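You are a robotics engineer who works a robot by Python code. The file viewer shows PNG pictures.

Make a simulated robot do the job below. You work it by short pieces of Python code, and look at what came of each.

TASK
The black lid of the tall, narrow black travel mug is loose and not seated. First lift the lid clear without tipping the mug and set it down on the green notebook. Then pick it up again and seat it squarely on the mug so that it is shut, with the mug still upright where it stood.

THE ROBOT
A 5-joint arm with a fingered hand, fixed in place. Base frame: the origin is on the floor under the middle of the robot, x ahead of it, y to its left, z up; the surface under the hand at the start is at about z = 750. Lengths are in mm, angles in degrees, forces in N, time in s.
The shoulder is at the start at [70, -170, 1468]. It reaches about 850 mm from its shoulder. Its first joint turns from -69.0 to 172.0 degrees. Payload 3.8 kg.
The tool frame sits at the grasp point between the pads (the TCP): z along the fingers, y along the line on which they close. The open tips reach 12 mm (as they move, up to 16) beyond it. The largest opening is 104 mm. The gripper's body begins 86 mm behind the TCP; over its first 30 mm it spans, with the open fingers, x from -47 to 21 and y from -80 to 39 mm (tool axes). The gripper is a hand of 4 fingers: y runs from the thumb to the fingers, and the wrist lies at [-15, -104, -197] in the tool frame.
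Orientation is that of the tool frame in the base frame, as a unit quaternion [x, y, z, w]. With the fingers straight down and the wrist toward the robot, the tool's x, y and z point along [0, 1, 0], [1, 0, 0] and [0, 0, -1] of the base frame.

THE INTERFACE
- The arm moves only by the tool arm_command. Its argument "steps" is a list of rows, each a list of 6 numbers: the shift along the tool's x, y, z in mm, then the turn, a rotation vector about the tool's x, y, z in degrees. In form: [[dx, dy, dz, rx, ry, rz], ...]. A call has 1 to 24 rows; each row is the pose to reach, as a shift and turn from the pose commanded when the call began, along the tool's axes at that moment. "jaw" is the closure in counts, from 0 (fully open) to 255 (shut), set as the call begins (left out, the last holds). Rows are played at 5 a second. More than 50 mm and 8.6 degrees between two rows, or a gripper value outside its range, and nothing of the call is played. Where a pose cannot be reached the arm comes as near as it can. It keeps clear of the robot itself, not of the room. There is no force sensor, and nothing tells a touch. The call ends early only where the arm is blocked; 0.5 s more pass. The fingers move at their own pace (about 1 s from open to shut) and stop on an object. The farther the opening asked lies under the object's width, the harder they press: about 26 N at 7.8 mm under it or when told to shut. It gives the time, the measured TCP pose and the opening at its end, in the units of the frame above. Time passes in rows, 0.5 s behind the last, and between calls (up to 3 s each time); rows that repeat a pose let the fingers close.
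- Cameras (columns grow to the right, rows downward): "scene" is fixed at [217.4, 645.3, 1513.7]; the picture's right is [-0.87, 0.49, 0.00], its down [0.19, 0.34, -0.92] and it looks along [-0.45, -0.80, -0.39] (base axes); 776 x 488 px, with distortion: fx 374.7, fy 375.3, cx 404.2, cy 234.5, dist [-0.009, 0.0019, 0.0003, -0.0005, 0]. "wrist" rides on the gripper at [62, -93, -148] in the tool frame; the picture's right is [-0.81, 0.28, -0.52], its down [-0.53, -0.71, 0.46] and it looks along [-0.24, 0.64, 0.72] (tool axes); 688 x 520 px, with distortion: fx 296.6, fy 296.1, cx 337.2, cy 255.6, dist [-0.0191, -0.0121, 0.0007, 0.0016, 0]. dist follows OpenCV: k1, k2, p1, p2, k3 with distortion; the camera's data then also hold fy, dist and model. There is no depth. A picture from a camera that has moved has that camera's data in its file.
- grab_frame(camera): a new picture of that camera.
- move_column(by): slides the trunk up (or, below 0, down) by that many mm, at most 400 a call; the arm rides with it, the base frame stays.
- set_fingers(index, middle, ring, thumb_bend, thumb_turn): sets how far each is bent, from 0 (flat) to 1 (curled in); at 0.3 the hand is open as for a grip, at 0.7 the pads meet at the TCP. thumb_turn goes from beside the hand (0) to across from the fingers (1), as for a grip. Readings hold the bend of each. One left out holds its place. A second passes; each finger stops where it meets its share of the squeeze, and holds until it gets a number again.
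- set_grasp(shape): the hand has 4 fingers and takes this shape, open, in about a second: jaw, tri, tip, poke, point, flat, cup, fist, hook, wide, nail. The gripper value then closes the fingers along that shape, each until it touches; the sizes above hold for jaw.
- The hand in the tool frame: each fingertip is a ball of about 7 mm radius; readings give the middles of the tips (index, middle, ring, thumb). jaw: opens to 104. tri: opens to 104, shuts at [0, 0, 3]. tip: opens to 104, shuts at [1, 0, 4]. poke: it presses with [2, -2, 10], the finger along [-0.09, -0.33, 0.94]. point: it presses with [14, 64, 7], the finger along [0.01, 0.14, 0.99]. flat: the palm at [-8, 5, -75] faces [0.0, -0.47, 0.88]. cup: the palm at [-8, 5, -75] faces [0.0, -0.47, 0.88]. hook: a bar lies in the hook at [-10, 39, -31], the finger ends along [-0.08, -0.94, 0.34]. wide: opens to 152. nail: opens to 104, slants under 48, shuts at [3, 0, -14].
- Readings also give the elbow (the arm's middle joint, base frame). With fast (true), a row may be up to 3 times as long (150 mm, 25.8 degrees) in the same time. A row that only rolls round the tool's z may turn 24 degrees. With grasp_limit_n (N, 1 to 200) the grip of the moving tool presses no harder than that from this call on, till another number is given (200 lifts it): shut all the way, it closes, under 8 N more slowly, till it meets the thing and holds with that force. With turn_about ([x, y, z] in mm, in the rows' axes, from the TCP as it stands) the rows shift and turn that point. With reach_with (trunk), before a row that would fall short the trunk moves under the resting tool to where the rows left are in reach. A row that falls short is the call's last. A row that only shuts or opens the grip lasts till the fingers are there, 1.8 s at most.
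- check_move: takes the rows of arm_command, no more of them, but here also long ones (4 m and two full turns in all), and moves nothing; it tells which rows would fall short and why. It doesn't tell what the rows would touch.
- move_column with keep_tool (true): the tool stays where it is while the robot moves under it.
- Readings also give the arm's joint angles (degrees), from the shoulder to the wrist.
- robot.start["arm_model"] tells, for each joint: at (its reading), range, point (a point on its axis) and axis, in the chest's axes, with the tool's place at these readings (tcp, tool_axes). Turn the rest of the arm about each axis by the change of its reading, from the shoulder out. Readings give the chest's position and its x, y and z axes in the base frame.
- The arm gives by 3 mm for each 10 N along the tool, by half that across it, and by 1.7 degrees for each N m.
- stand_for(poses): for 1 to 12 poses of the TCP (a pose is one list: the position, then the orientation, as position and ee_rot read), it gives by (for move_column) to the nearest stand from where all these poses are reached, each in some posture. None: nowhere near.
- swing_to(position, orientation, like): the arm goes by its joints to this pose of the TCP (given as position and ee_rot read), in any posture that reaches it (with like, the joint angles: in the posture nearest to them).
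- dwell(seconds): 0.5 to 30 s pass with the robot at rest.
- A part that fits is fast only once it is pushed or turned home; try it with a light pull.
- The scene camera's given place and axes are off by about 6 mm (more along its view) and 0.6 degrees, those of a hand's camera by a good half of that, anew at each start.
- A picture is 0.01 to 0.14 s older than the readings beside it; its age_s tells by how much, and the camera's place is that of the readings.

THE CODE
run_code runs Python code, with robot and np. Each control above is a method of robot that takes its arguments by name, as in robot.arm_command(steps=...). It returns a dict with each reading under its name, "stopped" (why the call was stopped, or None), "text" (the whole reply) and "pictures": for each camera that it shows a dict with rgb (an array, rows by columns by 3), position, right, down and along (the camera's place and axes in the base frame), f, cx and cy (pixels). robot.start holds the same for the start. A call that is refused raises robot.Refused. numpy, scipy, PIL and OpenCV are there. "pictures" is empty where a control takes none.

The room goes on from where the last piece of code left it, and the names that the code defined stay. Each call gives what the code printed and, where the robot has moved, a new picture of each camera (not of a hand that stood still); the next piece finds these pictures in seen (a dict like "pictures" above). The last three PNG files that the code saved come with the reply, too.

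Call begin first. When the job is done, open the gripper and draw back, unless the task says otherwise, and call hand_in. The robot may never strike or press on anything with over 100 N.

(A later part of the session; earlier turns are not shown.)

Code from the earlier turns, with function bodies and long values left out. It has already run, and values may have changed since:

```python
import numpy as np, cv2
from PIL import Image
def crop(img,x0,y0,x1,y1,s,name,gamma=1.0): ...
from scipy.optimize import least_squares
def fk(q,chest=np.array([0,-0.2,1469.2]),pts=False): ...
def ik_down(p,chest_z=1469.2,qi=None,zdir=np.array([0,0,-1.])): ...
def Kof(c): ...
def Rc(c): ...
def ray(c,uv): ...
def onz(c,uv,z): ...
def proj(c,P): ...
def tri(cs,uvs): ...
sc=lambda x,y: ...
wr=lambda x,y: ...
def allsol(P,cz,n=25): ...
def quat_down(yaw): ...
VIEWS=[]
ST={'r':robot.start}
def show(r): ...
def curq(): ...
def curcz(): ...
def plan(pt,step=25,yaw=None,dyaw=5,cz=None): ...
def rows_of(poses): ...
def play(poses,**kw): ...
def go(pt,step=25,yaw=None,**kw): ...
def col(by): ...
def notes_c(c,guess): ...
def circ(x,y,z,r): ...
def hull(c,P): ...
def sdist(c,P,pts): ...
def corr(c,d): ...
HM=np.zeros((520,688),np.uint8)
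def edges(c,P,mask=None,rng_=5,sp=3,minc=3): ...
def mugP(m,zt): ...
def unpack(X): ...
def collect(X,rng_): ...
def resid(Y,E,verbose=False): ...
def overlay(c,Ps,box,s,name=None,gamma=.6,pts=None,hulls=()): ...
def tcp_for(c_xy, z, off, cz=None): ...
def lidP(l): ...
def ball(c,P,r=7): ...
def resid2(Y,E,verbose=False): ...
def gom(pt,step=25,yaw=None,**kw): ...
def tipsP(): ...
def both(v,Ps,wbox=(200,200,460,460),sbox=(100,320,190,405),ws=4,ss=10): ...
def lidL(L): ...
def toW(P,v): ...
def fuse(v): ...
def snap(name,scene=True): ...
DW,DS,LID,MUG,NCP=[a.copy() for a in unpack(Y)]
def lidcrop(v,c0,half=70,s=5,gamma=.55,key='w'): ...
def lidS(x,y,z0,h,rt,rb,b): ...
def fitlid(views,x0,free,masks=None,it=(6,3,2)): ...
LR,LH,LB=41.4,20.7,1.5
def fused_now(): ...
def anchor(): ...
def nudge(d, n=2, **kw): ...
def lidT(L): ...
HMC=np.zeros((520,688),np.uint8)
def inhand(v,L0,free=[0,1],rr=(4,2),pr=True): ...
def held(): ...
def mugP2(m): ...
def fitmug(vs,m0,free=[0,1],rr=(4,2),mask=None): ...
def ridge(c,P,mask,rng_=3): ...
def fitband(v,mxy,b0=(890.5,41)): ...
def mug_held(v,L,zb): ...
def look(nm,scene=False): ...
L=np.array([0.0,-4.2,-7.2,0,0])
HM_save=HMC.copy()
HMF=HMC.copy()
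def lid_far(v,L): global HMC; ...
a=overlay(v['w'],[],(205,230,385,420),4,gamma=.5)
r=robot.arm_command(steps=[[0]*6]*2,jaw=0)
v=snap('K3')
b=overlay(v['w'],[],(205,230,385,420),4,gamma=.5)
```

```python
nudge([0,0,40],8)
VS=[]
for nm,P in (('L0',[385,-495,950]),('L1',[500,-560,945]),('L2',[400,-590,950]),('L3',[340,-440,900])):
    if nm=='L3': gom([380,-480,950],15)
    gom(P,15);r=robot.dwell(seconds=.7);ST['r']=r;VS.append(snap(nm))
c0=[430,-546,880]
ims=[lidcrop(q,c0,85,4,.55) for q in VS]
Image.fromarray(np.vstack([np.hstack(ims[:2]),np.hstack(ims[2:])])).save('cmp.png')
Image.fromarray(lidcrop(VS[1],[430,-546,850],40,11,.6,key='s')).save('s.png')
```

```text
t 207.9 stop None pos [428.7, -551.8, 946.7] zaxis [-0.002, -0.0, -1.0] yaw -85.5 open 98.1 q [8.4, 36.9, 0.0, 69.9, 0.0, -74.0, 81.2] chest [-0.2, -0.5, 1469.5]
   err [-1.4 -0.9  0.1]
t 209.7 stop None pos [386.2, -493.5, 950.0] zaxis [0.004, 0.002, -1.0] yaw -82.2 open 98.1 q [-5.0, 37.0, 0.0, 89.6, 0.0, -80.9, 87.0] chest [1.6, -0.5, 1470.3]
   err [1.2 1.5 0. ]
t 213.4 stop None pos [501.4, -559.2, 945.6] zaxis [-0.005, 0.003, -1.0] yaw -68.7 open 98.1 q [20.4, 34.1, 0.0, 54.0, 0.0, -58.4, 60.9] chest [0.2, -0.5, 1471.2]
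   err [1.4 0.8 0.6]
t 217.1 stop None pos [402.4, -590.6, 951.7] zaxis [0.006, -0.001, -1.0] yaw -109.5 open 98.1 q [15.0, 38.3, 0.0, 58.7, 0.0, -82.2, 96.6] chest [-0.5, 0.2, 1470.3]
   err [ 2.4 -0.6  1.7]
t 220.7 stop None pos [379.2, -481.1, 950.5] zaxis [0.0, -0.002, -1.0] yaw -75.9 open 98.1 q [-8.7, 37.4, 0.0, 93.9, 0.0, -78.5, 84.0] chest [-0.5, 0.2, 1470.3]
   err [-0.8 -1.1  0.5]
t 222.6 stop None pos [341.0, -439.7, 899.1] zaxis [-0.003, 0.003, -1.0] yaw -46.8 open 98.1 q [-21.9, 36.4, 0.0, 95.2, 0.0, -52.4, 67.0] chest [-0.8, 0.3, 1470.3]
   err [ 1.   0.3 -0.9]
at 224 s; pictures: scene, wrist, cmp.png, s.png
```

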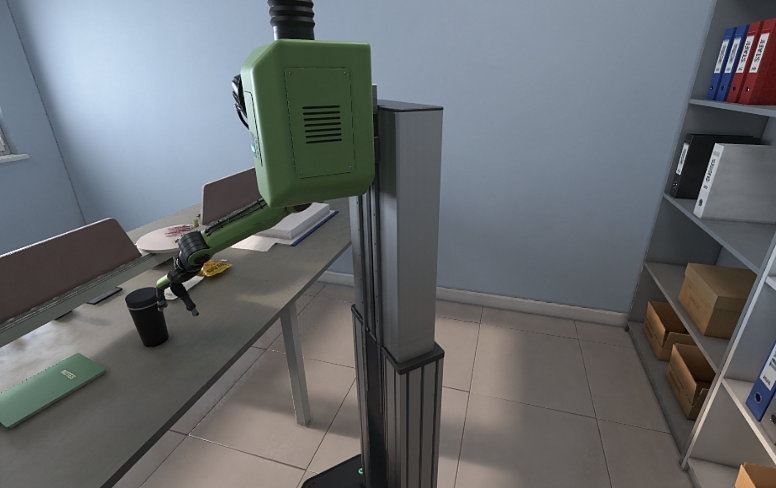

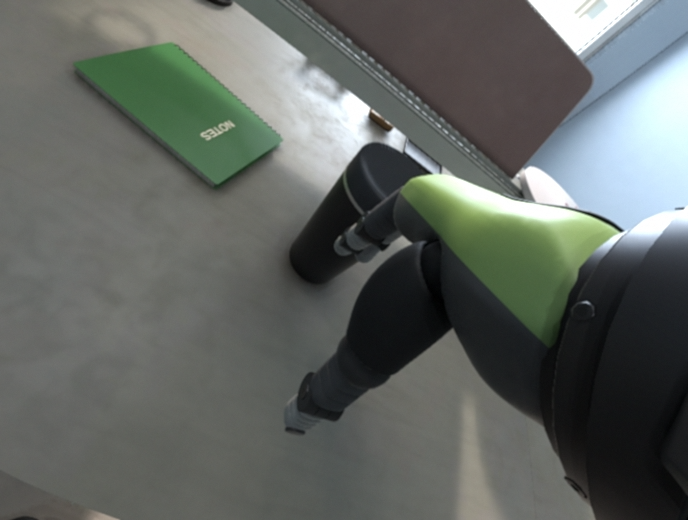

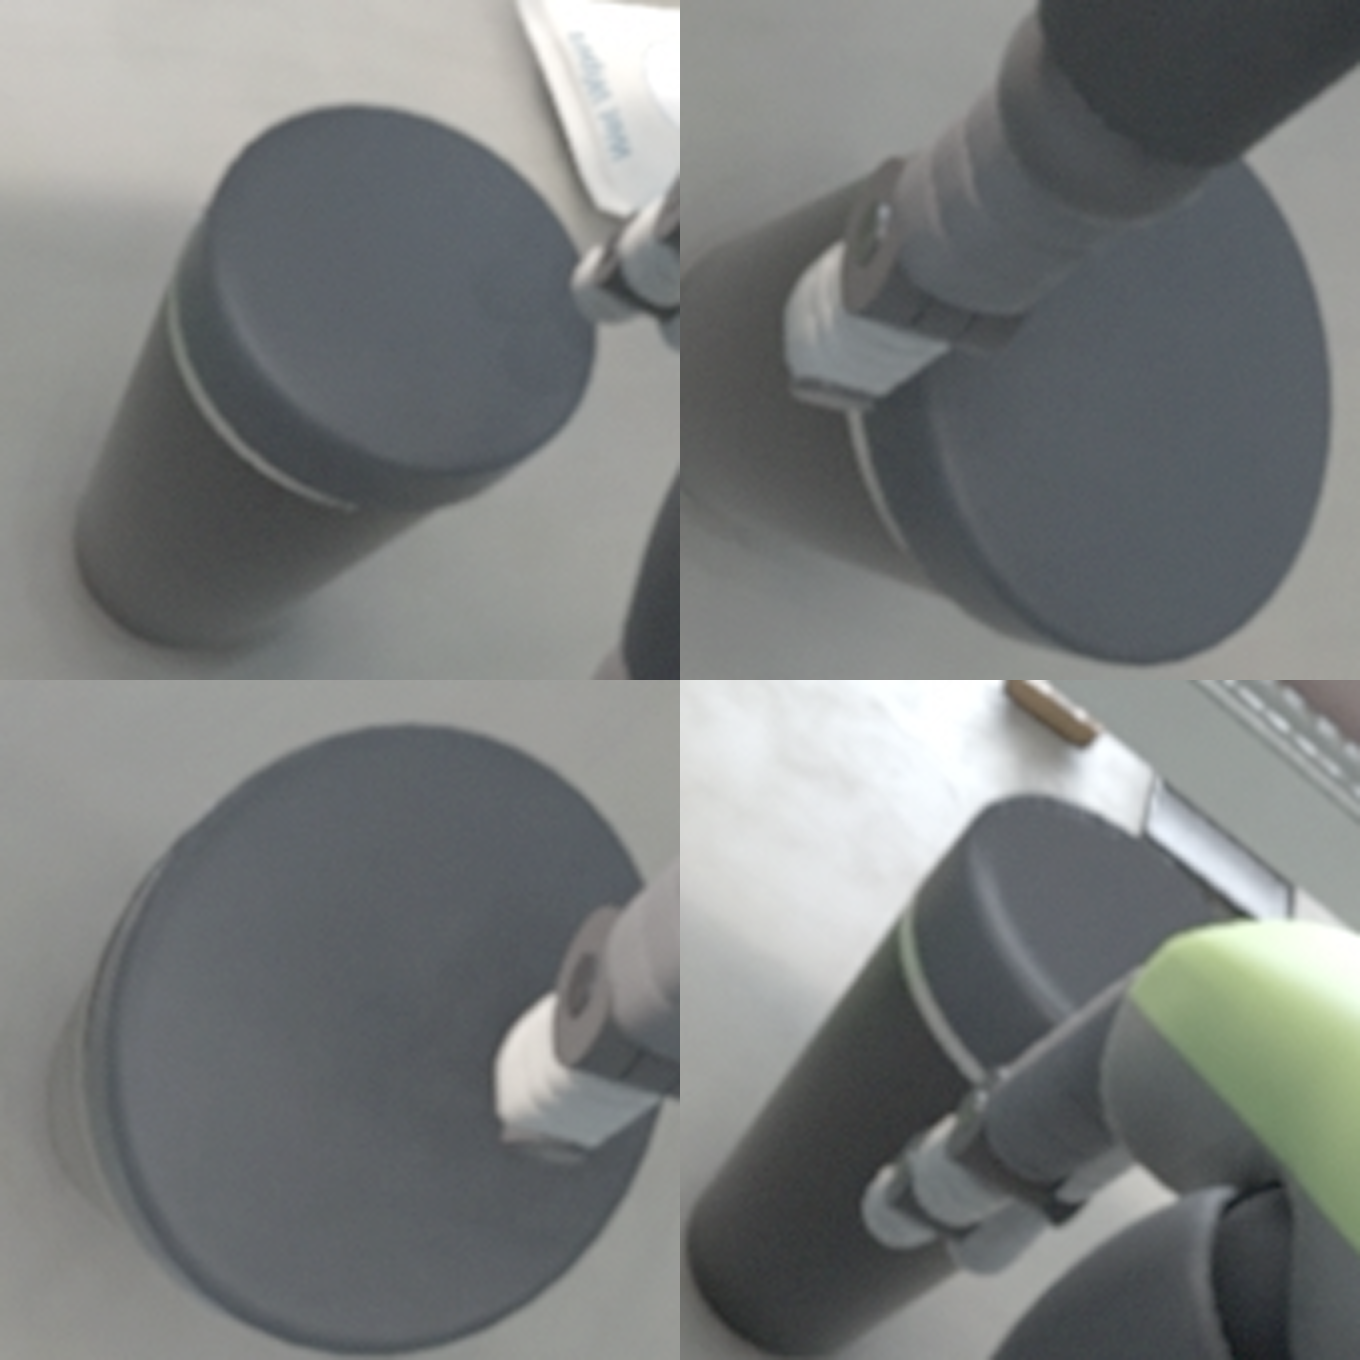

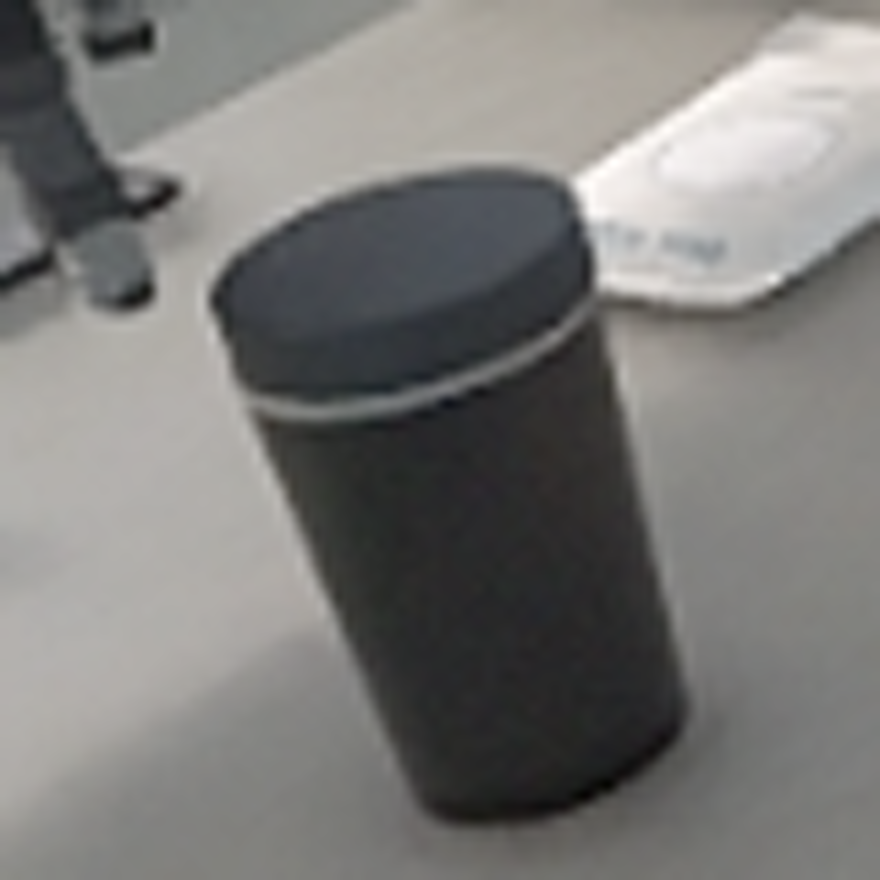

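```python
HM2=HM.copy();cv2.fillPoly(HM2,[np.array([(328,245),(355,210),(400,180),(400,260),(350,268)])],1)
def model(z): # mug xy, lid xy, lid bottom z, lid r, tilt
    mp=np.vstack([circ(z[0],z[1],893.4,z[6]),circ(z[0],z[1],750.3,z[7])])
    lp=lidS(z[2],z[3],z[4],LH,z[5],z[5],LB)
    return mp,lp
def union_edges(c,z,rr,mask):
    mp,lp=model(z);e1=edges(c,mp,mask,rr,1.5);e2=edges(c,lp,mask,rr,1.5)
    if len(e1): e1=e1[sdist(c,lp,e1)>2.0]
    if len(e2): e2=e2[sdist(c,mp,e2)>1.0]
    return e1,e2
def fitboth(vs,z0,free,pr=True):
    z=np.array(z0,float)
    for rr in (3,2):
        E=[union_edges(corr(v['w'],DW),z,rr,HM2) for v in vs]
        def f(u):
            zz=z.copy();zz[free]=u[:len(free)];dv=u[len(free):].reshape(-1,6);mp,lp=model(zz);out=[(dv/[.6,.6,.6,.06,.06,.06]).ravel()]
            for v,(e1,e2),d in zip(vs,E,dv):
                c=corr(v['w'],DW+d)
                if len(e1):out.append(sdist(c,mp,e1))
                if len(e2):out.append(sdist(c,lp,e2))
            return np.concatenate(out)
        s=least_squares(f,np.r_[z[free],np.zeros(6*len(vs))],loss='soft_l1',f_scale=.6);z[free]=s.x[:len(free)]
    if pr: print(np.round(z,2).tolist(),'lid-mug',np.round(z[2:4]-z[:2],2).tolist(),'rms %.2f'%s.fun.std(),[(len(a),len(b)) for a,b in E])
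    return z
Z0=np.array([429.5,-546.5,429,-546,893.4,41.4,40.7,33.5])
z1=fitboth(VS,Z0,[0,1,2,3]);z2=fitboth(VS,Z0,[0,1,2,3,4,5,6,7])
for q in VS: fitboth([q],z2,[0,1,2,3])
overlay(corr(VS[0]['w'],DW),list(model(z2)),(190,160,370,350),6,'c.png');
```

```text
[429.22, -546.39, 427.57, -546.01, 893.4, 41.4, 40.7, 33.5] lid-mug [-1.65, 0.38] rms 0.31 [(107, 114), (94, 132), (71, 166), (121, 45)]
[429.25, -546.38, 427.53, -545.9, 894.02, 41.53, 40.72, 33.46] lid-mug [-1.71, 0.47] rms 0.29 [(107, 114), (93, 133), (67, 166), (121, 48)]
[428.59, -546.72, 426.93, -546.22, 894.02, 41.53, 40.72, 33.46] lid-mug [-1.66, 0.5] rms 0.20 [(106, 113)]
[429.09, -545.59, 427.14, -545.13, 894.02, 41.53, 40.72, 33.46] lid-mug [-1.95, 0.46] rms 0.17 [(90, 134)]
[430.05, -545.84, 428.15, -545.5, 894.02, 41.53, 40.72, 33.46] lid-mug [-1.9, 0.34] rms 0.24 [(66, 157)]
[429.49, -546.82, 427.8, -546.26, 894.02, 41.53, 40.72, 33.46] lid-mug [-1.69, 0.56] rms 0.41 [(121, 51)]
at 224 s; pictures: c.png
```

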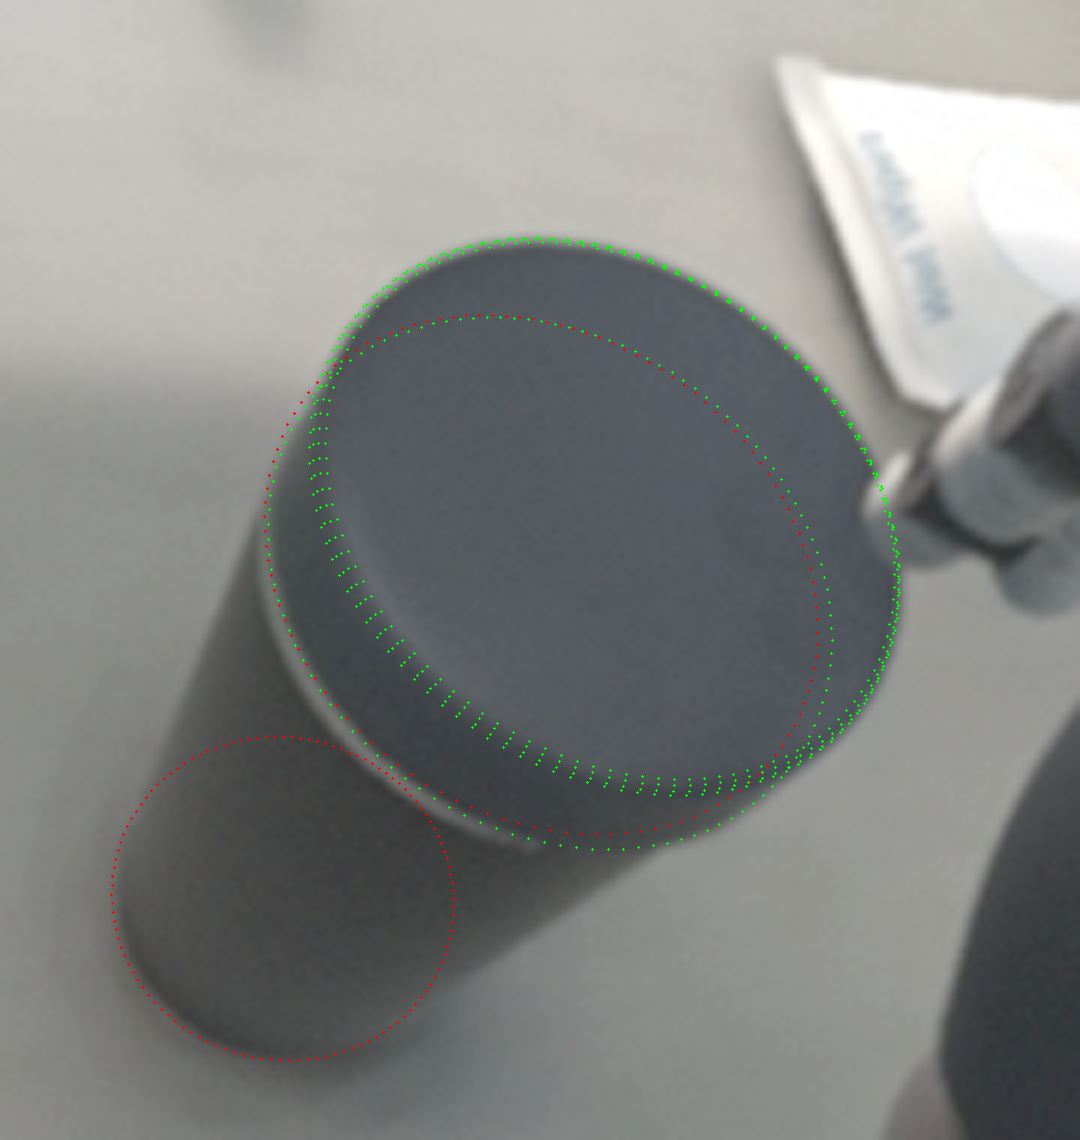

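```python
ZF=z2.copy()
gom([345,-440,940],15)
r=robot.set_grasp(shape='poke');show(r);print(r['fingertips'],r['bend'])
r=robot.dwell(seconds=1);show(r);print(r['fingertips'],r['bend'])
for P in ([370,-533,935],[375,-533,908],[430,-546,925]): print(P,ik_down(np.array(P,float),curcz(),curq()))
v=snap('M');both(v,[],wbox=(200,150,500,450),ws=3,sbox=(110,220,230,340),ss=8)
```

```text
t 226.8 stop None pos [346.0, -439.9, 941.0] zaxis [0.004, 0.001, -1.0] yaw -57.0 open 98.1 q [-21.2, 39.0, 0.0, 103.2, 0.0, -66.7, 76.7] chest [-0.4, 0.3, 1470.3]
   err [1.  0.1 1. ]
t 228.5 stop None pos [345.8, -439.8, 940.7] zaxis [0.004, 0.001, -1.0] yaw -56.9 open 0.0 q [-21.2, 38.9, 0.0, 103.2, 0.0, -66.6, 76.6] chest [-0.6, 0.3, 1470.3]
[[-0.4, 12.4, 6.0], [-8.8, -3.1, -44.8], [-25.3, -7.5, -50.2], [37.2, 38.6, -31.1]] [0.61, 0.91, 0.92, 0.0, 0.08]
t 229.5 stop None pos [345.9, -440.0, 940.7] zaxis [0.004, 0.001, -1.0] yaw -56.9 open 0.0 q [-21.1, 38.9, 0.0, 103.2, 0.0, -66.6, 76.6] chest [-0.5, 0.2, 1470.3]
[[3.9, -10.2, -1.0], [-9.4, -4.1, -46.6], [-25.3, -7.1, -55.3], [15.9, 9.8, -38.9]] [0.75, 0.93, 0.95, 1.0, 0.87]
[370, -533, 935] (array([  2.9,  36.2,   0. ,  75.7,   0. , -87.6, 101.2]), np.float64(-105.96711106247567), np.float64(2.3999999054876003e-05))
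[375, -533, 908] (array([ -3.4,  37. ,   0. ,  76.3,   0. , -69.1,  86.1]), np.float64(-82.56497604183174), np.float64(2.399999898817449e-05))
[430, -546, 925] (array([  6.4,  36. ,   0. ,  68.2,   0. , -65.9,  76.2]), np.float64(-77.53648698353547), np.float64(2.399999905478019e-05))
at 230 s; pictures: scene, wrist, c.png, s.png
```

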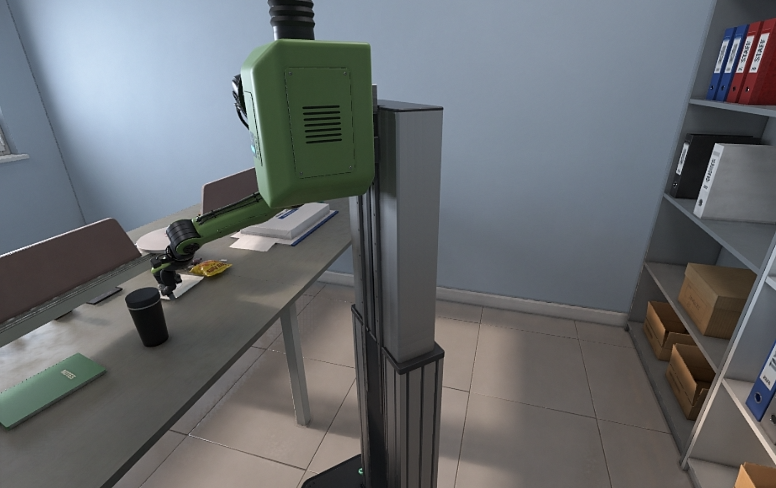

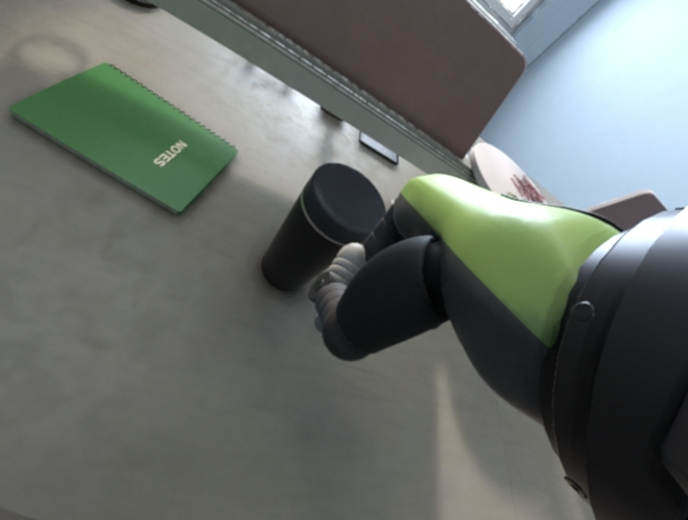

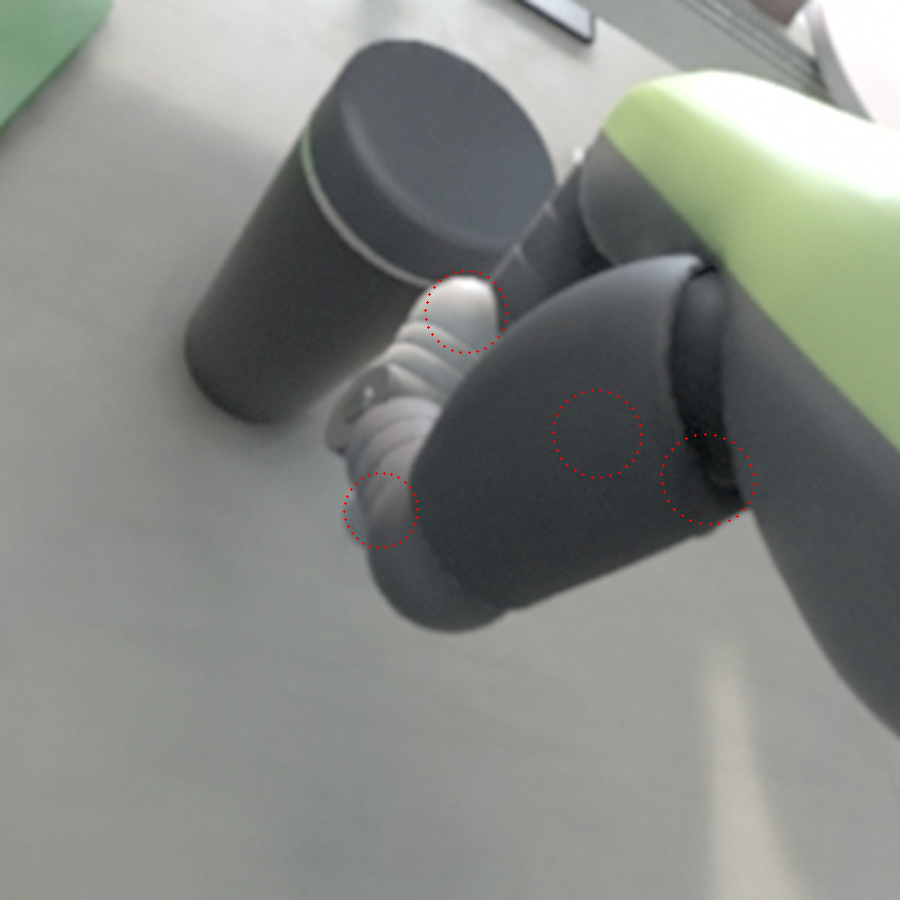

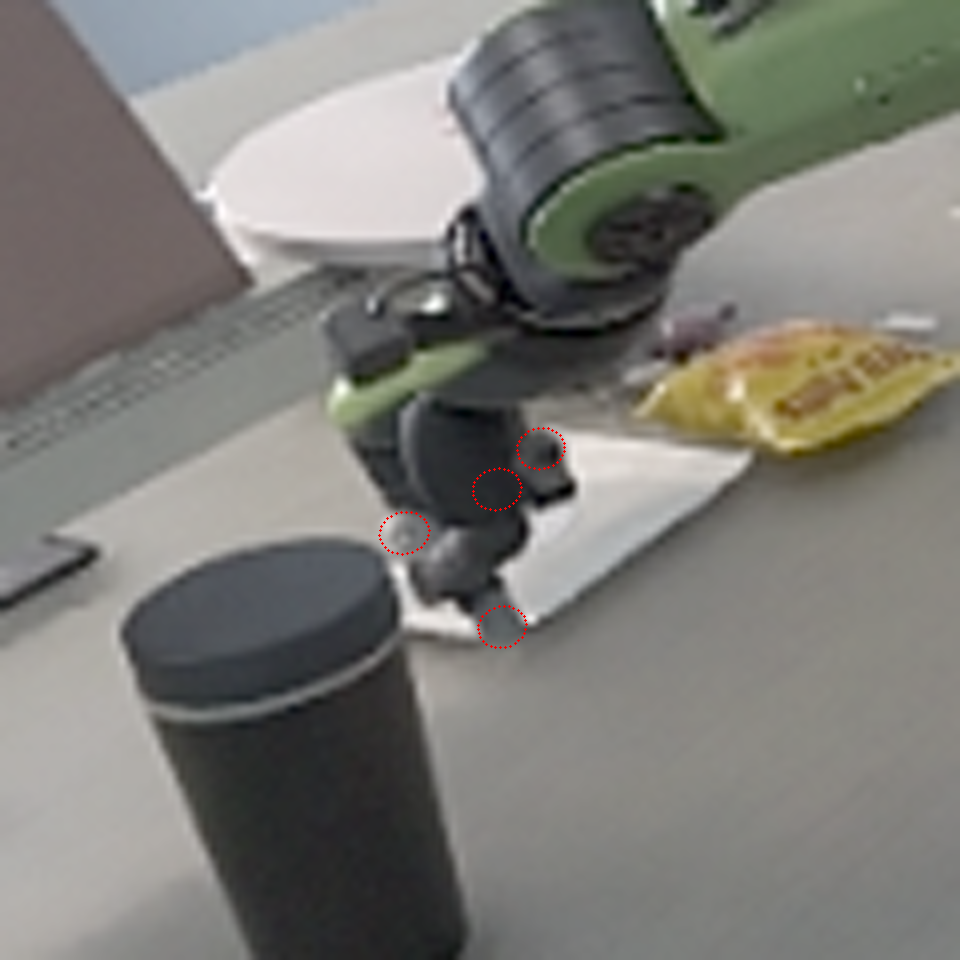

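```python
for k in range(2):
    r=robot.dwell(seconds=2);show(r);print(r['fingertips'],r['bend'])
```

```text
t 231.5 stop None pos [345.9, -439.9, 940.7] zaxis [0.004, 0.001, -1.0] yaw -56.9 open 0.0 q [-21.1, 38.9, 0.0, 103.1, 0.0, -66.6, 76.6] chest [-0.5, 0.3, 1470.3]
[[3.7, -11.1, -1.5], [-9.4, -4.1, -46.6], [-25.3, -7.1, -55.3], [15.5, 7.7, -38.9]] [0.75, 0.93, 0.95, 1.0, 0.86]
t 233.5 stop None pos [345.9, -439.9, 940.7] zaxis [0.004, 0.001, -1.0] yaw -56.9 open 0.0 q [-21.1, 38.9, 0.0, 103.1, 0.0, -66.6, 76.6] chest [-0.5, 0.3, 1470.3]
[[3.7, -9.2, -0.4], [-9.4, -4.1, -46.6], [-25.3, -7.1, -55.3], [15.5, 7.7, -38.9]] [0.74, 0.93, 0.95, 1.0, 0.86]
at 234 s; pictures: scene, wrist
```

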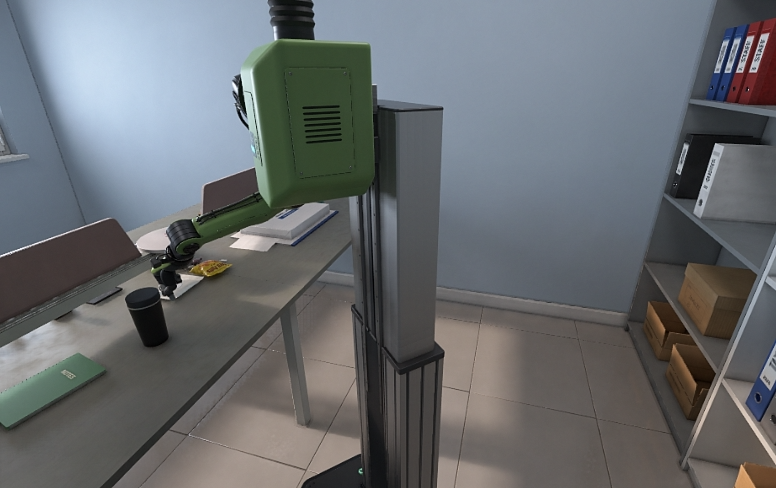

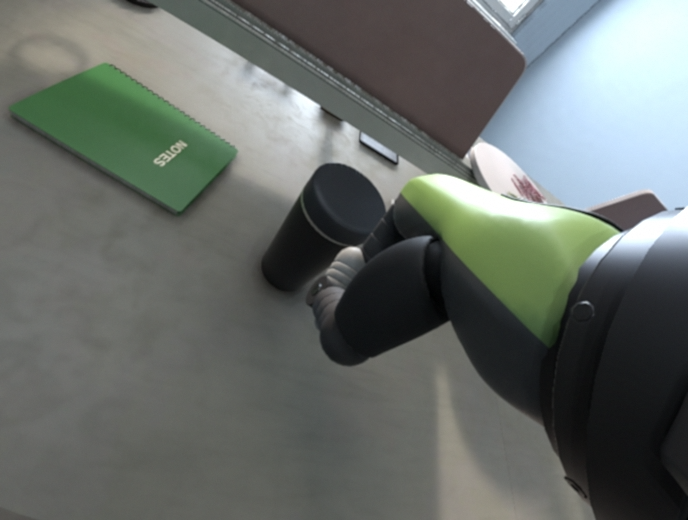

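```python
gom([345,-430,965],12)
r=robot.set_grasp(shape='point');r=robot.dwell(seconds=2);show(r);print(r['fingertips'],r['bend'])
v=snap('N');both(v,[],wbox=(200,120,500,420),ws=3,sbox=(110,210,230,330),ss=8)
```

```text
t 234.6 stop None pos [346.3, -430.7, 966.7] zaxis [0.0, -0.002, -1.0] yaw -62.2 open 0.0 q [-20.4, 39.5, 0.0, 108.7, 0.0, -76.1, 80.6] chest [-0.3, 0.5, 1470.3]
   err [ 1.3 -0.7  1.7]
t 238.2 stop None pos [346.2, -430.8, 966.6] zaxis [0.0, -0.002, -1.0] yaw -62.2 open 0.0 q [-20.4, 39.5, 0.0, 108.7, 0.0, -76.0, 80.6] chest [-0.5, 0.3, 1470.3]
[[13.6, 58.6, 3.2], [-9.7, -7.3, -56.9], [-25.3, -10.0, -61.9], [18.5, 30.6, -27.6]] [0.29, 1.0, 1.0, 0.98, 0.87]
at 238 s; pictures: scene, wrist, c.png, s.png
```

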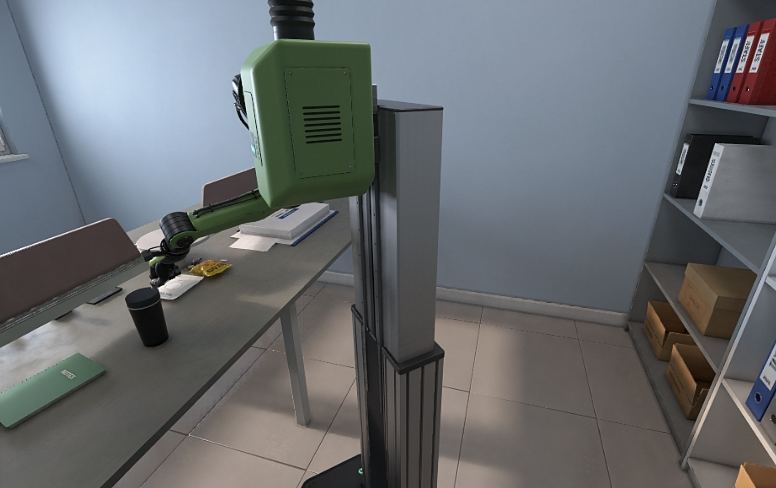

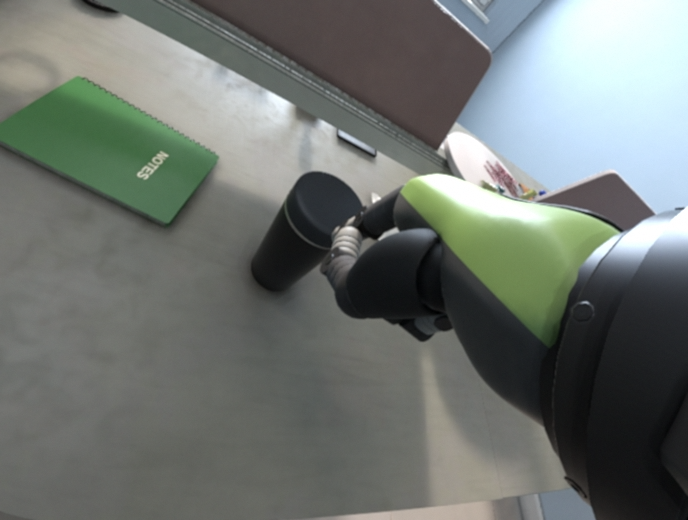

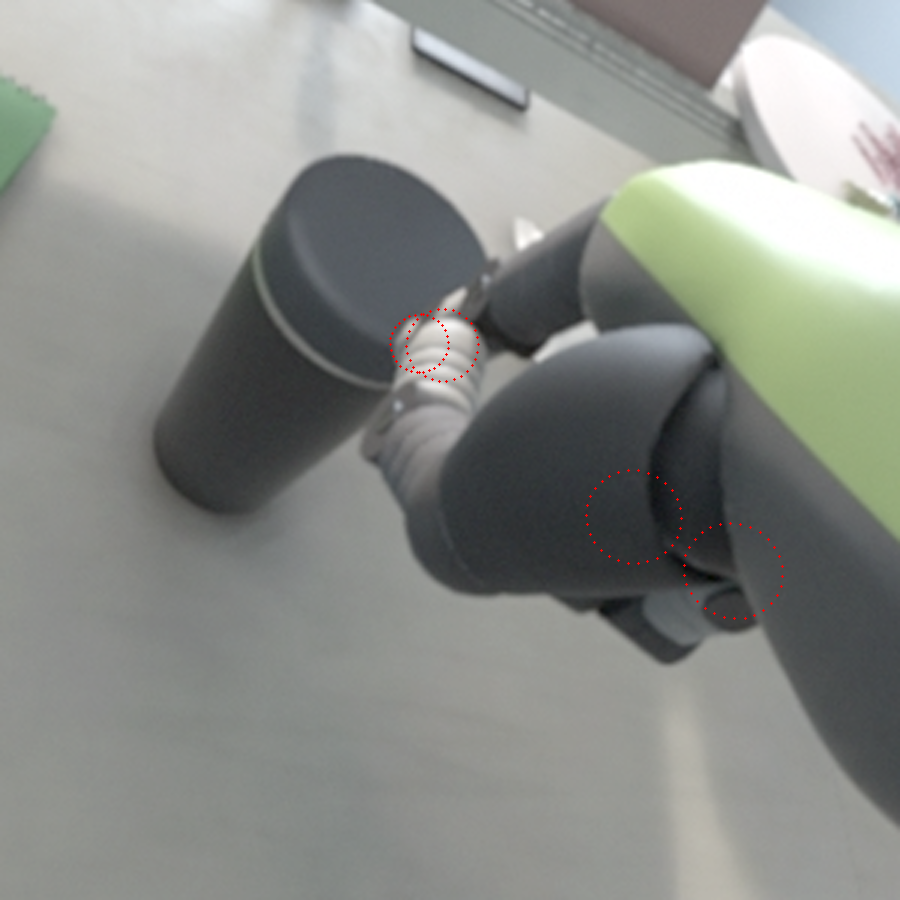

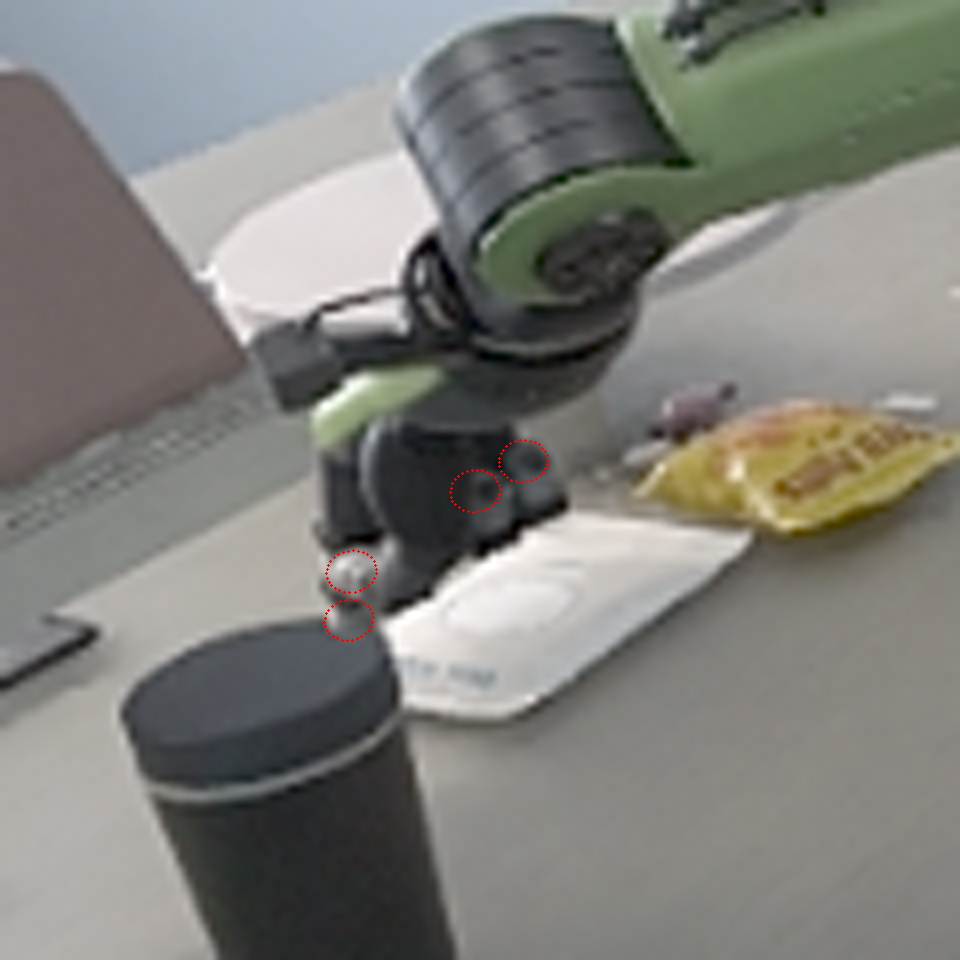

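```python
r=robot.set_grasp(shape='tri');r=robot.dwell(seconds=2);show(r);print(r['fingertips'],r['bend'])
TIP=np.array(r['fingertips'][0])
u=np.array([1.75,-0.45]);u/=np.linalg.norm(u)
ballxy=ZF[2:4]-u*(48.5+7)
P,y,e=tcp_for(ballxy,940,TIP[:2]);print(P,y,e);gom(P,10)
P,y,e=tcp_for(ballxy,907+TIP[2],TIP[:2]);print(P,y,e);gom(P,4)
r=robot.dwell(seconds=.5);show(r);v=snap('O');z=fitboth([v],ZF,[0,1,2,3]);print('tips',tipsP())
both(v,list(model(z)),wbox=(220,140,420,340),ws=5,sbox=(105,255,195,355),ss=9)
```

```text
t 241.2 stop None pos [346.2, -430.9, 966.6] zaxis [0.0, -0.002, -1.0] yaw -62.2 open 96.1 q [-20.4, 39.5, 0.0, 108.7, 0.0, -76.0, 80.6] chest [-0.5, 0.3, 1470.3]
[[9.2, 57.7, 2.6], [-9.2, 59.3, 4.4], [-25.2, -7.5, -55.0], [0.3, -59.6, 1.9]] [0.31, 0.3, 0.95, 0.34, 0.97]
[ 349.8 -478.8  940. ] -74.86219927521635 2.3999998988167564e-05
t 243.2 stop None pos [350.0, -478.2, 940.1] zaxis [-0.002, -0.0, -1.0] yaw -78.0 open 96.1 q [-13.4, 38.1, 0.0, 96.1, 0.0, -78.3, 88.5] chest [-0.4, 0.1, 1470.3]
   err [0.2 0.6 0.1]
[ 341.1 -483.6  909.6] -65.08580355342755 2.399999898849026e-05
t 245.6 stop None pos [340.7, -484.2, 909.4] zaxis [-0.002, -0.0, -1.0] yaw -65.9 open 96.1 q [-17.4, 38.6, 0.0, 91.6, 0.0, -63.4, 81.2] chest [-0.5, 0.2, 1470.3]
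   err [-0.4 -0.6 -0.2]
t 246.2 stop None pos [340.6, -484.2, 909.6] zaxis [-0.002, -0.0, -1.0] yaw -65.9 open 96.1 q [-17.5, 38.6, 0.0, 91.6, 0.0, -63.4, 81.2] chest [-0.5, 0.2, 1470.3]
[428.58, -546.33, 427.09, -545.76, 894.02, 41.53, 40.72, 33.46] lid-mug [-1.48, 0.57] rms 0.25 [(159, 133)]
tips [[ 372.6 -533.1  907. ]
 [ 356.4 -542.1  905.2]
 [ 314.6 -487.6  964.7]
 [ 316.5 -429.7  907.7]]
at 247 s; pictures: scene, wrist, c.png, s.png
```

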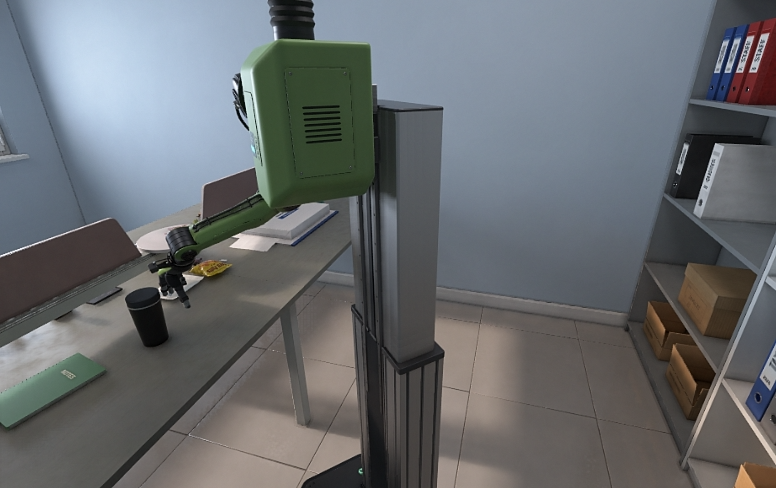

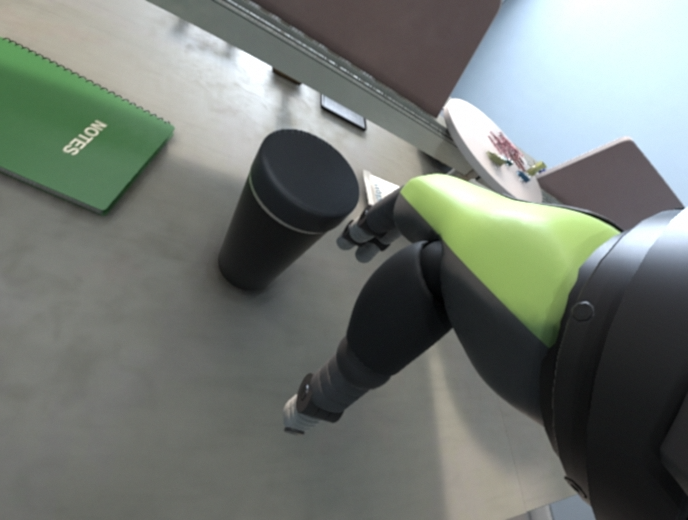

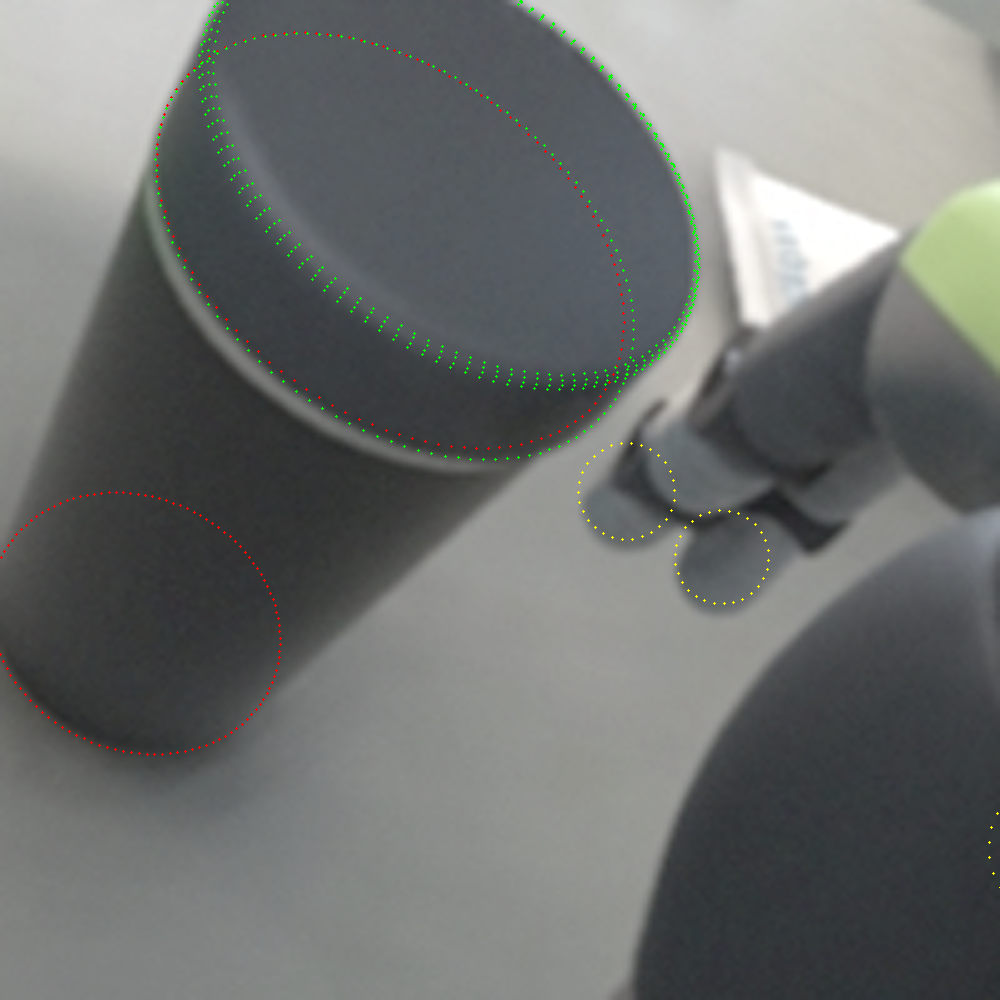

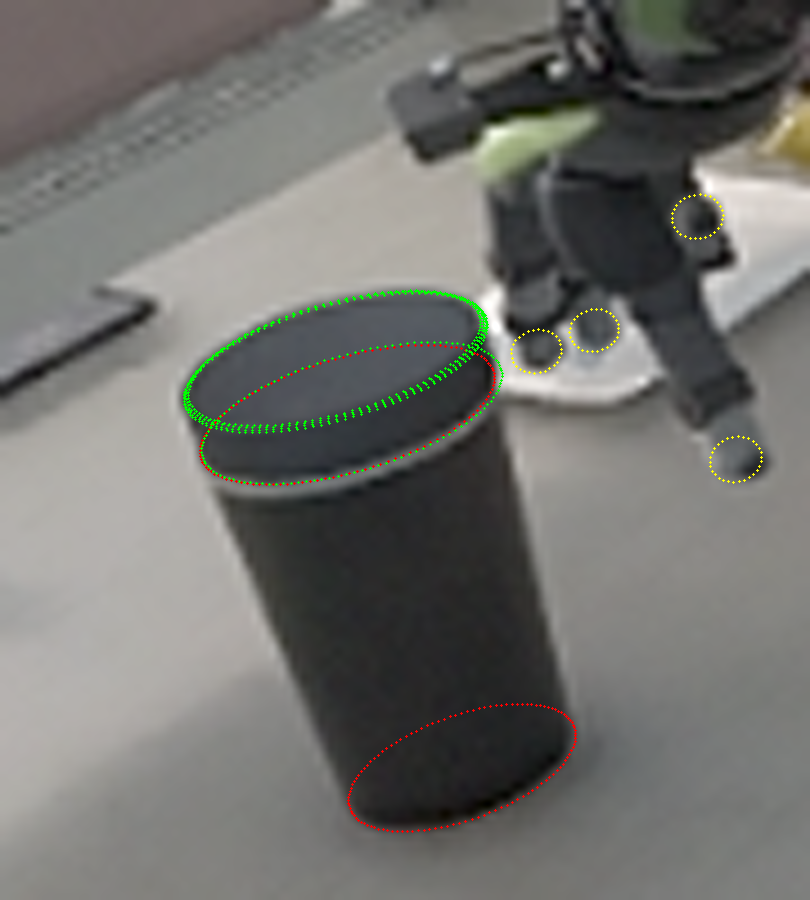

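```python
import io,contextlib
def quiet(f,*a,**k):
    with contextlib.redirect_stdout(io.StringIO()): return f(*a,**k)
HM2=HM.copy();cv2.fillPoly(HM2,[np.array([(330,245),(345,222),(360,208),(400,180),(400,260),(350,268)])],1)
quiet(nudge,[*(u*3),0],3)
tot=3
for k in range(12):
    quiet(nudge,[*(u*.7),0],1);tot+=.7
    v=snap('P%d'%k,False);z=fitboth([v],z,[0,1,2,3],False);off=z[2:4]-z[:2]
    tip=toW(TIP[None],v)[0]
    print('%.1f'%tot,'mug',np.round(z[:2],2).tolist(),'off',np.round(off,2).tolist(),'gap %.1f'%(np.linalg.norm(tip[:2]-z[2:4])-48.5))
    if off@u>-0.45: break
v=snap('Pz');both(v,list(model(z)),wbox=(210,110,420,310),ws=5,sbox=(105,255,195,355),ss=9)
```

```text
3.7 mug [429.05, -546.54] off [-1.45, 0.5] gap 4.7
4.4 mug [429.07, -546.62] off [-1.5, 0.46] gap 4.7
5.1 mug [428.71, -547.09] off [-1.48, 0.65] gap 4.3
5.8 mug [429.35, -546.42] off [-1.4, 0.28] gap 3.5
6.5 mug [428.59, -547.87] off [-1.49, 0.56] gap 2.0
7.2 mug [428.23, -547.3] off [-1.44, 0.5] gap 2.1
7.9 mug [429.05, -547.08] off [-1.57, 0.69] gap 0.9
8.6 mug [428.36, -546.42] off [-1.51, 0.66] gap 0.8
9.3 mug [428.84, -546.91] off [-1.5, 0.57] gap -0.2
10.0 mug [429.09, -546.62] off [-1.42, 0.48] gap -1.3
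10.7 mug [429.13, -546.67] off [-1.43, 0.54] gap -1.4
11.4 mug [429.98, -546.94] off [-0.73, -0.13] gap -0.9
at 265 s; pictures: scene, wrist, c.png, s.png
```

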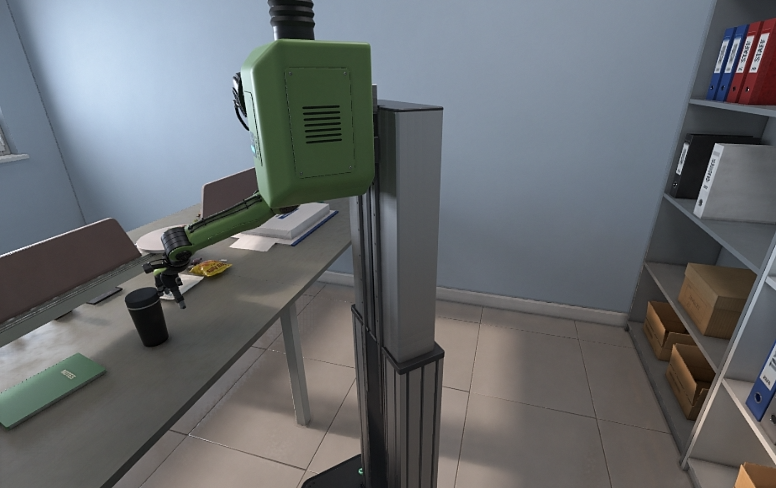

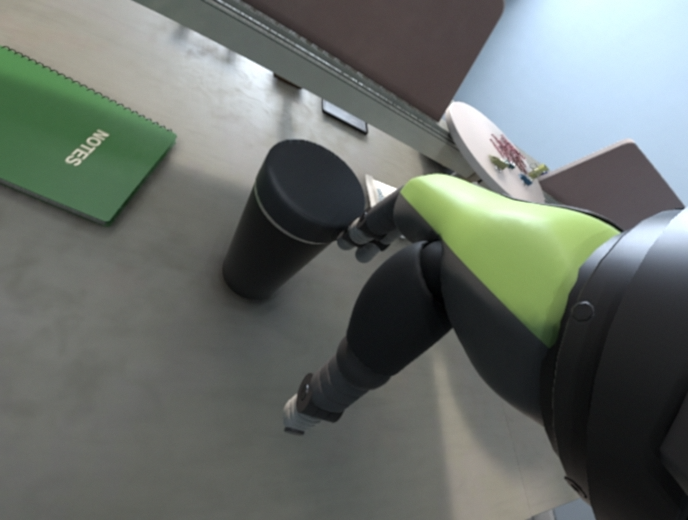

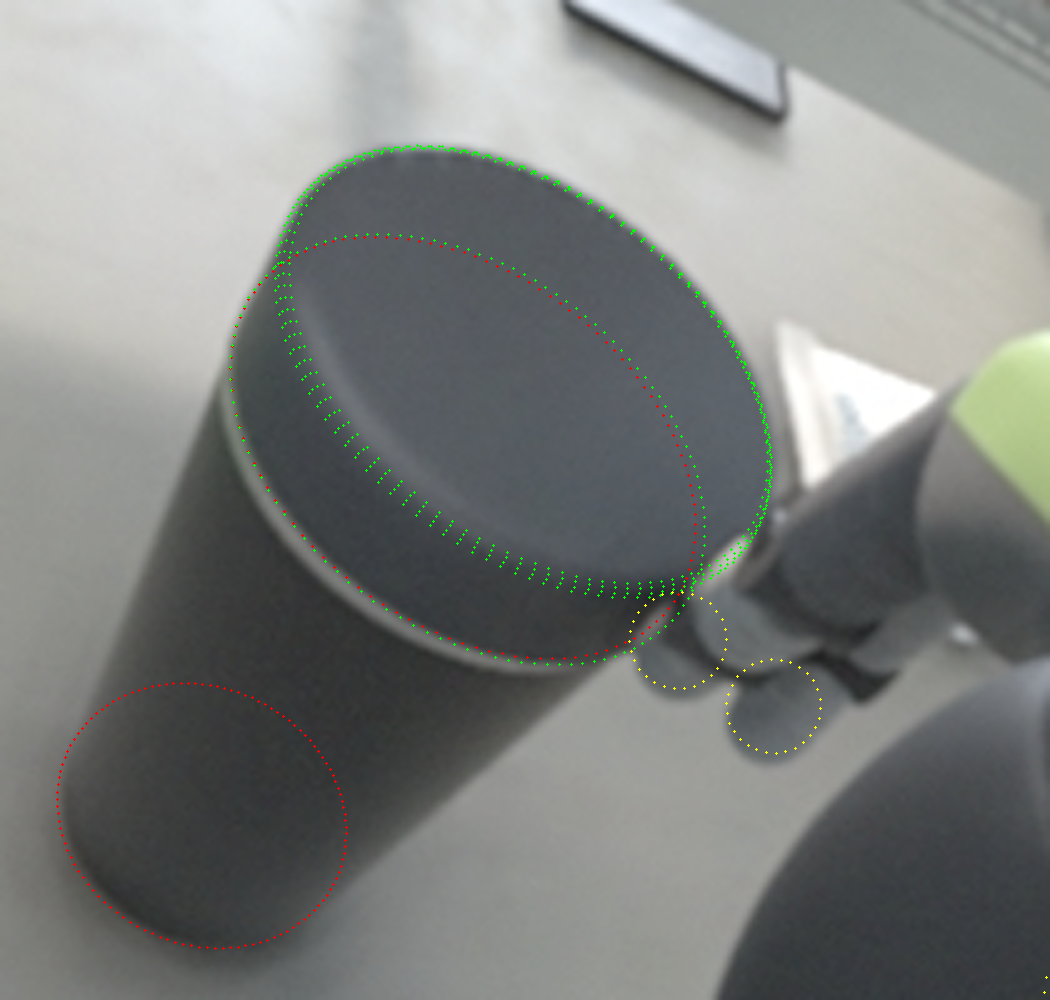

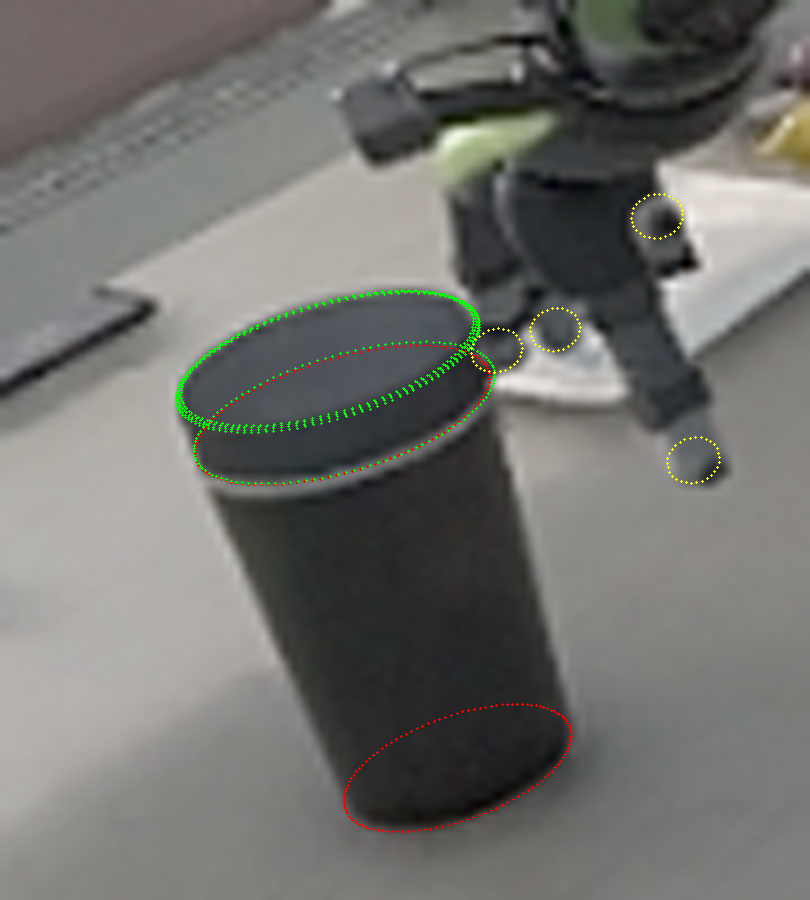

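```python
quiet(nudge,[*(-u*4),0],3)
for k in range(2):
    r=robot.dwell(seconds=.5);ST['r']=r
    v=snap('Q%d'%k,k==1);z=fitboth([v],z,[0,1,2,3])
    if k==0: quiet(nudge,[*(-u*1.5),0],1)
both(v,list(model(z)),wbox=(210,110,420,310),ws=5,sbox=(105,255,195,355),ss=9)
```

```text
[429.02, -546.81, 427.59, -546.28, 894.02, 41.53, 40.72, 33.46] lid-mug [-1.44, 0.53] rms 0.24 [(157, 103)]
[428.61, -546.87, 427.12, -546.19, 894.02, 41.53, 40.72, 33.46] lid-mug [-1.5, 0.68] rms 0.26 [(156, 106)]
at 270 s; pictures: scene, wrist, c.png, s.png
```

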